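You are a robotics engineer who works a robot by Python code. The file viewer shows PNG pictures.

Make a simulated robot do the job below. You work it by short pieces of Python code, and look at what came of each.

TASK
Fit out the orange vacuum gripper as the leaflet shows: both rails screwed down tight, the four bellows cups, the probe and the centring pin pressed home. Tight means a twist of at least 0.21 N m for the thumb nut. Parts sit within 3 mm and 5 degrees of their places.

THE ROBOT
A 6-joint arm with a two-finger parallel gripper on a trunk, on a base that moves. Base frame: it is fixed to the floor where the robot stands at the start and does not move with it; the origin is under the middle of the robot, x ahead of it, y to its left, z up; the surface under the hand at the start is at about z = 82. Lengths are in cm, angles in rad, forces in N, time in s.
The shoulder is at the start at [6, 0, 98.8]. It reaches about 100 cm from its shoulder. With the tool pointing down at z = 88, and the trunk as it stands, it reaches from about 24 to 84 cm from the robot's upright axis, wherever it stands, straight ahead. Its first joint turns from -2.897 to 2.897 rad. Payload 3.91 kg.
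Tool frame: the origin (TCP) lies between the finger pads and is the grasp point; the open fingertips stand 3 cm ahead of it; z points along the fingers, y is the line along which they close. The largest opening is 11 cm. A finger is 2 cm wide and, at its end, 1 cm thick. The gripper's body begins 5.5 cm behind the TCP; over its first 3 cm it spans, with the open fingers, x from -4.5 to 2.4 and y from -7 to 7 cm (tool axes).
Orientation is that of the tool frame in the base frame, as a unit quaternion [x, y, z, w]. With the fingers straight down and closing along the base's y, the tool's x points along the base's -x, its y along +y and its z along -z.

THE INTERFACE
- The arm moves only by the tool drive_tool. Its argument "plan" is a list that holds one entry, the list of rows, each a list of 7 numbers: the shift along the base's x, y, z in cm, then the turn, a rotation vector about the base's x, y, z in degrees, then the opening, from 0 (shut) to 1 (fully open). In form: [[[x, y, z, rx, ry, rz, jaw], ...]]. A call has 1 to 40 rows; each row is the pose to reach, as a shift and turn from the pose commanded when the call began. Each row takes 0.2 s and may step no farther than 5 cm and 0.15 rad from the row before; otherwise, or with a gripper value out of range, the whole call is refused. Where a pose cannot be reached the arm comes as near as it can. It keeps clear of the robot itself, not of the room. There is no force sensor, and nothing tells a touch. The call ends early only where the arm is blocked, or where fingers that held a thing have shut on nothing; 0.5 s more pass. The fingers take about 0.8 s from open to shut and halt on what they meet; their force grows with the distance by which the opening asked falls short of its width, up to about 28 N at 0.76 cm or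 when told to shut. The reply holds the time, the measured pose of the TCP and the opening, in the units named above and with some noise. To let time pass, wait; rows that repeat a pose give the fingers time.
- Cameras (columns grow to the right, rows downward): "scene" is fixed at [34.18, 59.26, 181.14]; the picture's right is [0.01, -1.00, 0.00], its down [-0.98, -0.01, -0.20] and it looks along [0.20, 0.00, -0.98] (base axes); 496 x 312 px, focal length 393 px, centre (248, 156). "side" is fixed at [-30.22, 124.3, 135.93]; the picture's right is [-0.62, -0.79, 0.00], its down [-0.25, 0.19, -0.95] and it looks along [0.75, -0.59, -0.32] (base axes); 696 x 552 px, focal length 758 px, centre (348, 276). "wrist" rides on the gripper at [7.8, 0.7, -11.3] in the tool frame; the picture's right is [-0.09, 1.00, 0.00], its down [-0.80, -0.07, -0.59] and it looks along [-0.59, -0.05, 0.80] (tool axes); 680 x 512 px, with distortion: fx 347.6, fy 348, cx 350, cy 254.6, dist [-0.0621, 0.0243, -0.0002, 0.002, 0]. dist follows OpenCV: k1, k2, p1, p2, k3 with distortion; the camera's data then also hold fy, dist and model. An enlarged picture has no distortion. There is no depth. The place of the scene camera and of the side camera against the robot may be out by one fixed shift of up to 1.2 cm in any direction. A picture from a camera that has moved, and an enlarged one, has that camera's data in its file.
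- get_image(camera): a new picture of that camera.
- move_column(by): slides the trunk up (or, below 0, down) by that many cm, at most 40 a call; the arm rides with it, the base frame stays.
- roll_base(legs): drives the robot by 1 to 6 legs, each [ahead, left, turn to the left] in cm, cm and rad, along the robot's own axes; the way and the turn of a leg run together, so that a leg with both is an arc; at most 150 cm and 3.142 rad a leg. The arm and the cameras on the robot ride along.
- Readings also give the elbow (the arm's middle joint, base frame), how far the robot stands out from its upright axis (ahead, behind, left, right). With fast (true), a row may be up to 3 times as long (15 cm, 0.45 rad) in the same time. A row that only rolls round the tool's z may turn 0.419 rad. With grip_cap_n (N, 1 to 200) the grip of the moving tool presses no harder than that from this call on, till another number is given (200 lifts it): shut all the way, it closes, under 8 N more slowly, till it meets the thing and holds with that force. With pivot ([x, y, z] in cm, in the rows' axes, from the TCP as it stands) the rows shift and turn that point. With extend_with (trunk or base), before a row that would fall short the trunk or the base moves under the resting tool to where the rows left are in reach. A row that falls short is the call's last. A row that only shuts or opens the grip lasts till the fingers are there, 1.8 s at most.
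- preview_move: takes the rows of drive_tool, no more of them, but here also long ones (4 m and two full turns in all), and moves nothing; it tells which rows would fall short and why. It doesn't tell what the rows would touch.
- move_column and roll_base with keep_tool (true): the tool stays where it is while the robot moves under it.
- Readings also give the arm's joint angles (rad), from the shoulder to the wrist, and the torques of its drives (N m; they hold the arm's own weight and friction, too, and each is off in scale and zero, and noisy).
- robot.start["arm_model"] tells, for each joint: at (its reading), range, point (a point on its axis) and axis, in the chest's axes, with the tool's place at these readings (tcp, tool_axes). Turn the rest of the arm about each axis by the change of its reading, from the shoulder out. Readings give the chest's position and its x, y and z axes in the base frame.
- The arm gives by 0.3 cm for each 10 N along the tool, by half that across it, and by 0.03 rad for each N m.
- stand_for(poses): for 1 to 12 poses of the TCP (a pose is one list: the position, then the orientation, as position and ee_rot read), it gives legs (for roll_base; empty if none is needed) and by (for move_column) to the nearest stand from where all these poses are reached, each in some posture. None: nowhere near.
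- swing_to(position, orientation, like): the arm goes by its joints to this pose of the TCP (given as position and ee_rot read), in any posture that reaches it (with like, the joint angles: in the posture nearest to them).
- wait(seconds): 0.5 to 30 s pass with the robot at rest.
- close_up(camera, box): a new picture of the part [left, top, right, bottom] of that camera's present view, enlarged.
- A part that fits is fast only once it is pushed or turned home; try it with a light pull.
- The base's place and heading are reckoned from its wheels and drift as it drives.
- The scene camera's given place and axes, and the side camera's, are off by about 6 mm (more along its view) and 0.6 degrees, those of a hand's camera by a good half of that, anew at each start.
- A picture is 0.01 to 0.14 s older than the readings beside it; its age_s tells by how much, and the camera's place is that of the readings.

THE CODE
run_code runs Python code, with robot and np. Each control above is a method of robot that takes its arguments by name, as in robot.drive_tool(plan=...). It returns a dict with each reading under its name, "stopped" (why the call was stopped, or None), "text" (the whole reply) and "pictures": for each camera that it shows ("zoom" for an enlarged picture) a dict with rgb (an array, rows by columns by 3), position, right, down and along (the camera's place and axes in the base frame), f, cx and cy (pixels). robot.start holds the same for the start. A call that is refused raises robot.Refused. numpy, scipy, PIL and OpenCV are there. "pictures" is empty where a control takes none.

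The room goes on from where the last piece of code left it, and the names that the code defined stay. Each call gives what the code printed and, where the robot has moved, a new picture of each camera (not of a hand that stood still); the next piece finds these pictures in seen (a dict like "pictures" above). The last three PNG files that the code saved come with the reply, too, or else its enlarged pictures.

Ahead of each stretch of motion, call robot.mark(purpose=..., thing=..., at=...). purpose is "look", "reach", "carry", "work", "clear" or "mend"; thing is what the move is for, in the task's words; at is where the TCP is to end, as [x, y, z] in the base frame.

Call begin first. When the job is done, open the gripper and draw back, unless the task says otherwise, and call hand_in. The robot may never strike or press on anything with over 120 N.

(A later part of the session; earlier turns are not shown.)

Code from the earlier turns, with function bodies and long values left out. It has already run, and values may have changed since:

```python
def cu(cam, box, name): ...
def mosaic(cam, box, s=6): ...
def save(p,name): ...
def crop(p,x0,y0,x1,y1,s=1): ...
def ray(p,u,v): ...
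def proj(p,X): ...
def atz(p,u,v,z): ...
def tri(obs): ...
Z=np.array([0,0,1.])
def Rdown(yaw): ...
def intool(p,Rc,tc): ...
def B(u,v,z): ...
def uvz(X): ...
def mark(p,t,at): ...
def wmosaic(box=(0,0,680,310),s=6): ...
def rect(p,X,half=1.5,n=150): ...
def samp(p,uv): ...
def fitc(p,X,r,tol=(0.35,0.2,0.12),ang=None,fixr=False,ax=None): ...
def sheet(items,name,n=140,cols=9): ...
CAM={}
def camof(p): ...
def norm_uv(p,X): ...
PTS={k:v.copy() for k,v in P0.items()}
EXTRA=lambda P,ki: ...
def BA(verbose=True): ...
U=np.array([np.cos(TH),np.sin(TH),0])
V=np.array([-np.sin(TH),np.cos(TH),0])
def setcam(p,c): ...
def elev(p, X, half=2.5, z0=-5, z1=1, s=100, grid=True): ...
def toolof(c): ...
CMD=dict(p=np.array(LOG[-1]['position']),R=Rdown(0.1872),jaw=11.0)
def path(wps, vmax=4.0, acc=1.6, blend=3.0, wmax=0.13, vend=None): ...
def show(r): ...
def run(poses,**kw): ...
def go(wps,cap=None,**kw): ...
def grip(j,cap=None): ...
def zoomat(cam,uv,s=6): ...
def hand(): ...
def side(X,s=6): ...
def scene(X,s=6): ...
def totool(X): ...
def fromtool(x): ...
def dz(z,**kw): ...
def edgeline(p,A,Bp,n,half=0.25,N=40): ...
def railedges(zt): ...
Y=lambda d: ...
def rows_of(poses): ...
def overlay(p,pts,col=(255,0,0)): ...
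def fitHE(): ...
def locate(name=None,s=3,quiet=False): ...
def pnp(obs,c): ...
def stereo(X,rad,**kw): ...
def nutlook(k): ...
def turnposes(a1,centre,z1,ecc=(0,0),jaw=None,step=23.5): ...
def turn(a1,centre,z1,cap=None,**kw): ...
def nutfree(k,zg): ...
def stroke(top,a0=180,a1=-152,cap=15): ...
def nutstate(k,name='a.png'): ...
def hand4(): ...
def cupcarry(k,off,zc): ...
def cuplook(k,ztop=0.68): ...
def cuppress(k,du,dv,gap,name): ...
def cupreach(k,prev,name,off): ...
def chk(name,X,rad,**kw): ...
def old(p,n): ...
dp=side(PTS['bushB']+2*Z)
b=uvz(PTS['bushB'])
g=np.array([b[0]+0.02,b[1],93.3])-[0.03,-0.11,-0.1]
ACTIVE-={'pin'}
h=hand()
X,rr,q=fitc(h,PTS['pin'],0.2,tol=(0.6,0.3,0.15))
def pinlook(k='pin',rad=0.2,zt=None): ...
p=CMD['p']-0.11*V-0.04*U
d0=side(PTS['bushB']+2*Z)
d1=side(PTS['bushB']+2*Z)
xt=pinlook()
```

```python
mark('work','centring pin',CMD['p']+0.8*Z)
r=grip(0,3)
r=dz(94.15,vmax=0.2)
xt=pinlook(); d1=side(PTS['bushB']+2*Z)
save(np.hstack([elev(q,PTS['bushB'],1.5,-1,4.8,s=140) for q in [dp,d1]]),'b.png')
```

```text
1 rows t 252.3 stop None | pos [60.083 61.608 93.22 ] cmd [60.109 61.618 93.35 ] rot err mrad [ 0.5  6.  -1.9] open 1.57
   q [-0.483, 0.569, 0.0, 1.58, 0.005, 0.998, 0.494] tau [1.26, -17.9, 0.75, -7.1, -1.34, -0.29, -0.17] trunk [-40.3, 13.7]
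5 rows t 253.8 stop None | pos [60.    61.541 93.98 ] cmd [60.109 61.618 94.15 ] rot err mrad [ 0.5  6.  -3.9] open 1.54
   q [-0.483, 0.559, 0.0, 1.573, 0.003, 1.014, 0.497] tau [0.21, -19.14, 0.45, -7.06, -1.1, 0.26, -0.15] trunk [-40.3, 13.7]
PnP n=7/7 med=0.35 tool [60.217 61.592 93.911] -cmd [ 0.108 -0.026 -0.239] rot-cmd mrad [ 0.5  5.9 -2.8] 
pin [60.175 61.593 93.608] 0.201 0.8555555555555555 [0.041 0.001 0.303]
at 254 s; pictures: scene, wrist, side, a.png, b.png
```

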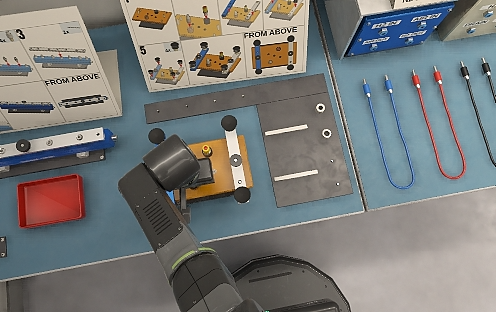

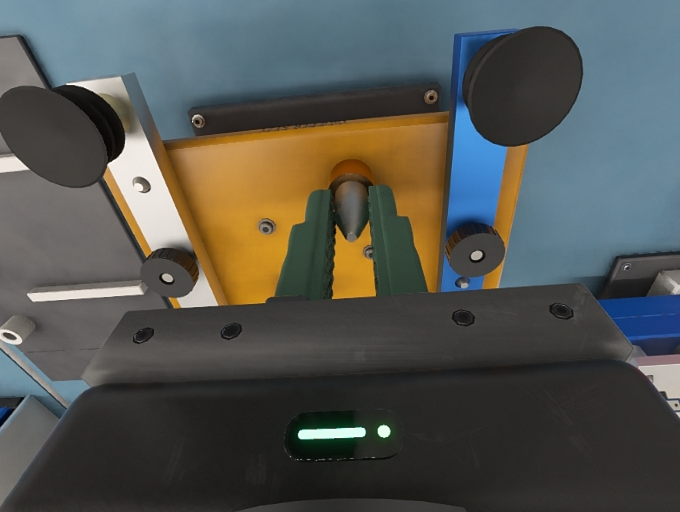

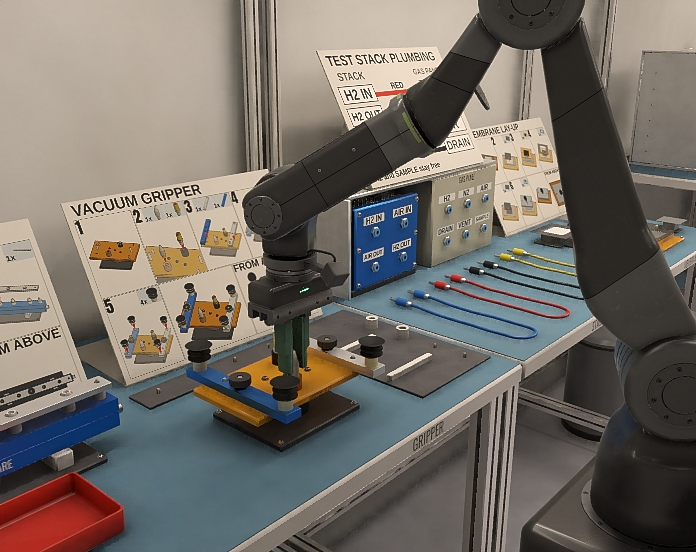

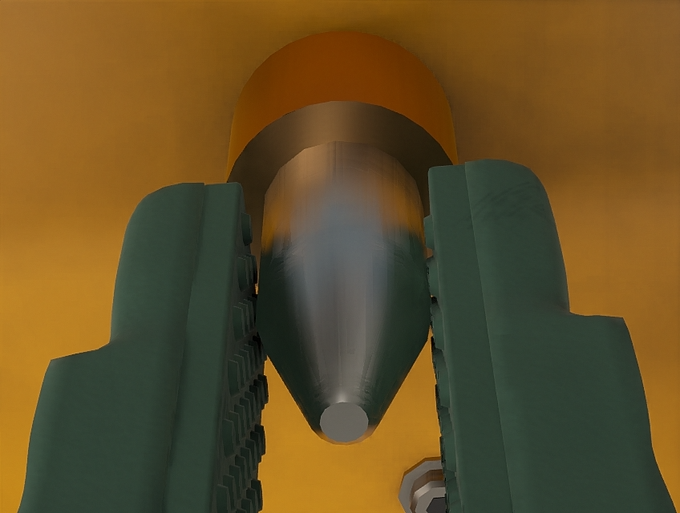

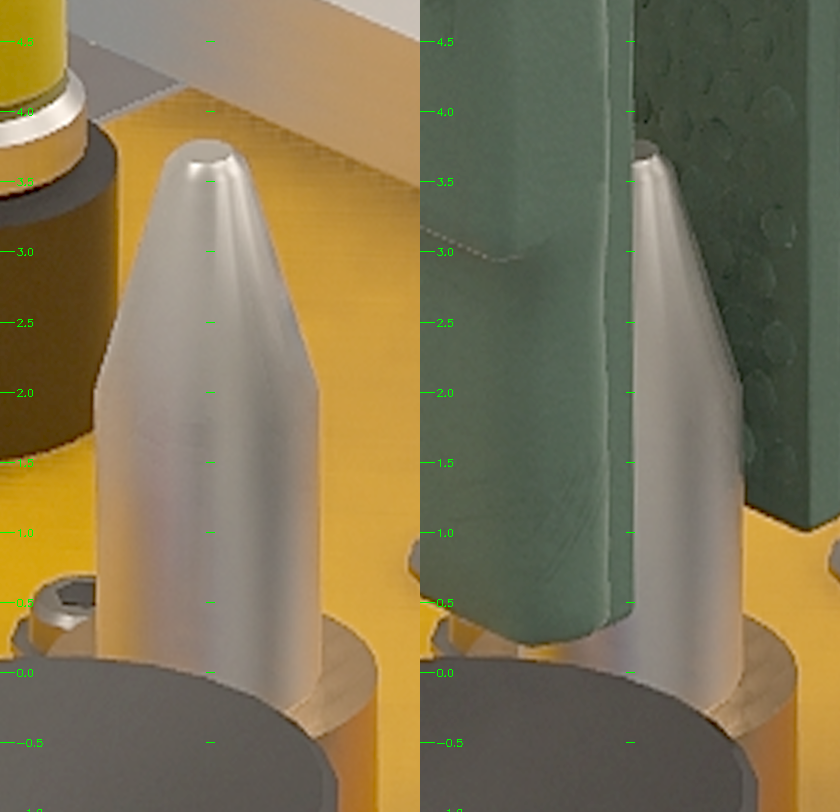

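```python
mark('clear','centring pin',B(57,38,114))
grip(3.4); c=uvz(CMD['p'])
r=go([(B(c[0],c[1],102.5),None,None),(B(57,38,114),None,11.0)],vmax=[2.5,3.5],blend=4)
Sf=setcam(mosaic('scene',[135,95,275,225]),CAM['S']); Df=setcam(mosaic('side',[170,295,400,455],5),CAM['D'])
save(Sf,'a.png'); save(Df,'b.png')
chk('pin',PTS['bushB']+3.7*Z,.2); chk('probe',PTS['bushK']+2.8*Z,.49)
for k in ('studL','studR'):
    chk('nut '+k,PTS[k]+0.1*Z,1.45)
    for du in (-8.5,8.5): chk('cup '+k,PTS[k]+du*U+2.1*Z,1.86)
```

```text
1 rows t 254.3 stop None | pos [60.195 61.557 94.07 ] cmd [60.109 61.618 94.15 ] rot err mrad [-2.4 -3.8 -3.9] open 3.38
   q [-0.487, 0.552, 0.0, 1.578, -0.003, 1.009, 0.503] tau [0.2, -16.96, 0.31, -6.51, -0.79, 0.07, -0.22] trunk [-40.3, 13.7]
13 rows t 257.9 stop None | pos [ 56.709  37.594 113.9  ] cmd [ 57.  38. 114.] rot err mrad [0.2 2.  0.1] open 10.8
   q [0.035, 0.236, 0.0, 1.4, 0.0, 1.508, -0.024] tau [-0.18, -12.16, 0.46, -8.21, -0.99, -0.03, -0.12] trunk [-40.3, 13.7]
pin off (cm) [ 0.011 -0.011  0.018] [0.001, 0.001] 1.0 0.82
probe off (cm) [ 0.048 -0.005  0.01 ] [0.001, 0.001] 1.0 0.82
nut studL off (cm) [-0.001 -0.001 -0.01 ] [0.001, 0.001] 0.72 0.86
cup studL off (cm) [ 0.007 -0.019  0.012] [0.001, 0.001] 0.8 0.97
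cup studL off (cm) [ 0.008 -0.053  0.012] [0.002, 0.002] 0.92 0.83
nut studR off (cm) [ 0.002 -0.002 -0.005] [0.001, 0.001] 0.78 0.87
cup studR off (cm) [ 0.043 -0.008  0.014] [0.0, 0.0] 0.94 0.92
cup studR off (cm) [ 0.039 -0.029  0.014] [0.001, 0.001] 0.92 0.74
at 258 s; pictures: scene, wrist, side, a.png, b.png
```

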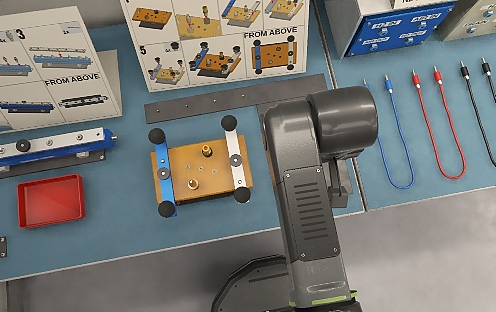

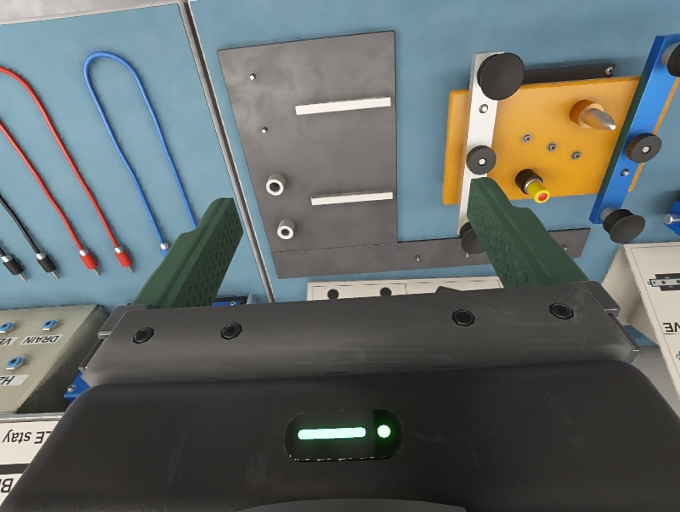

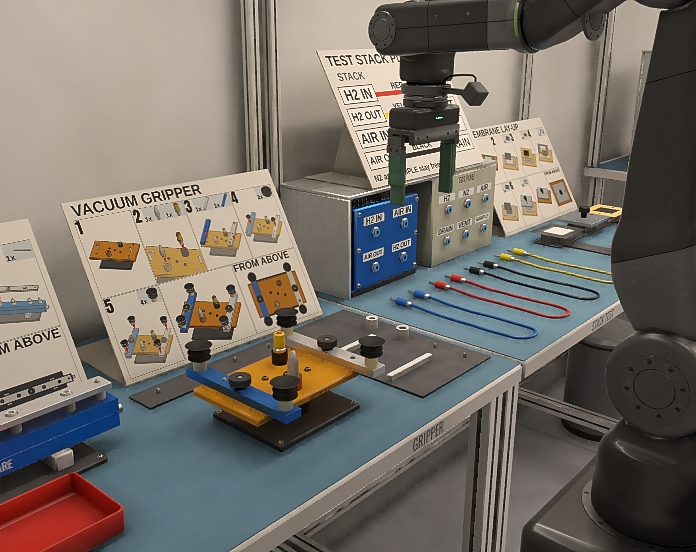

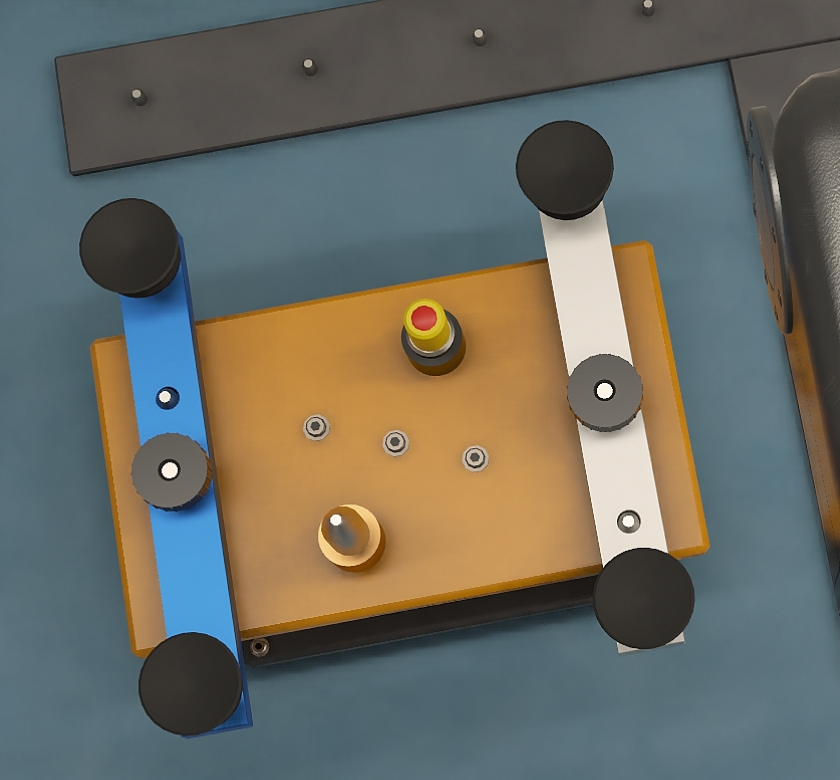

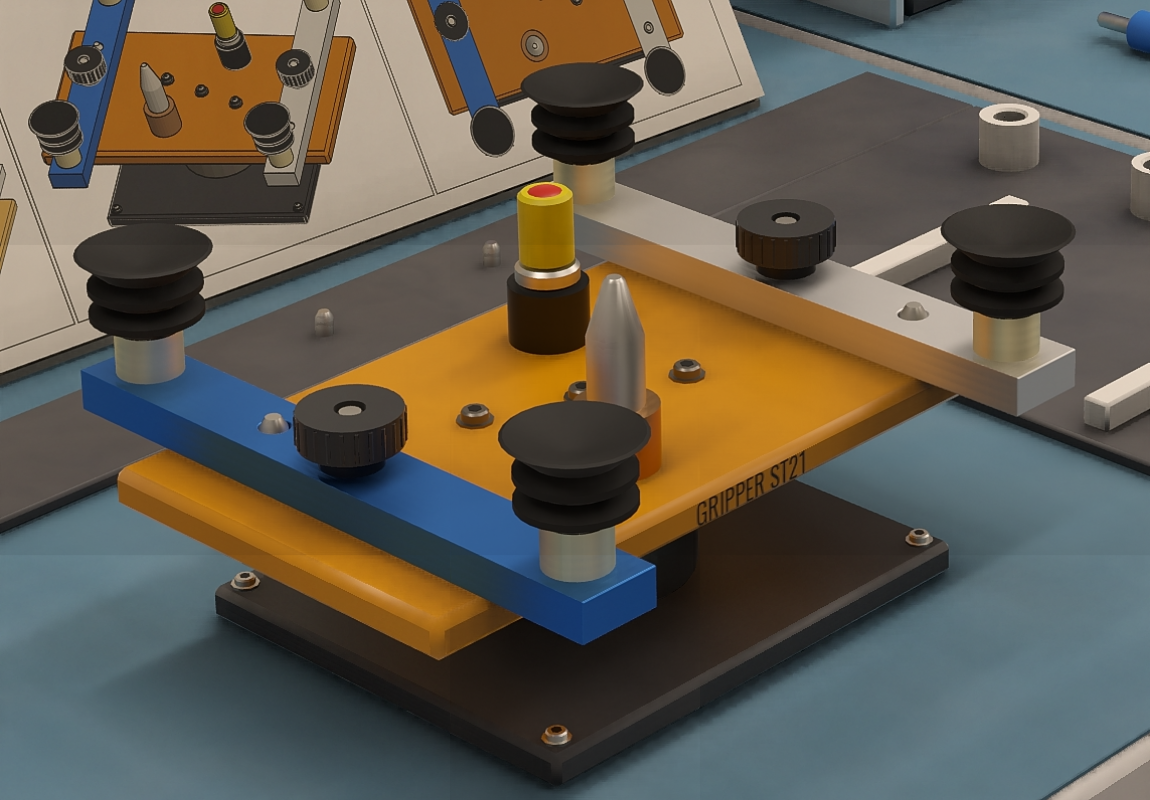

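Request:
hand_in()

```text
Handed in.
```

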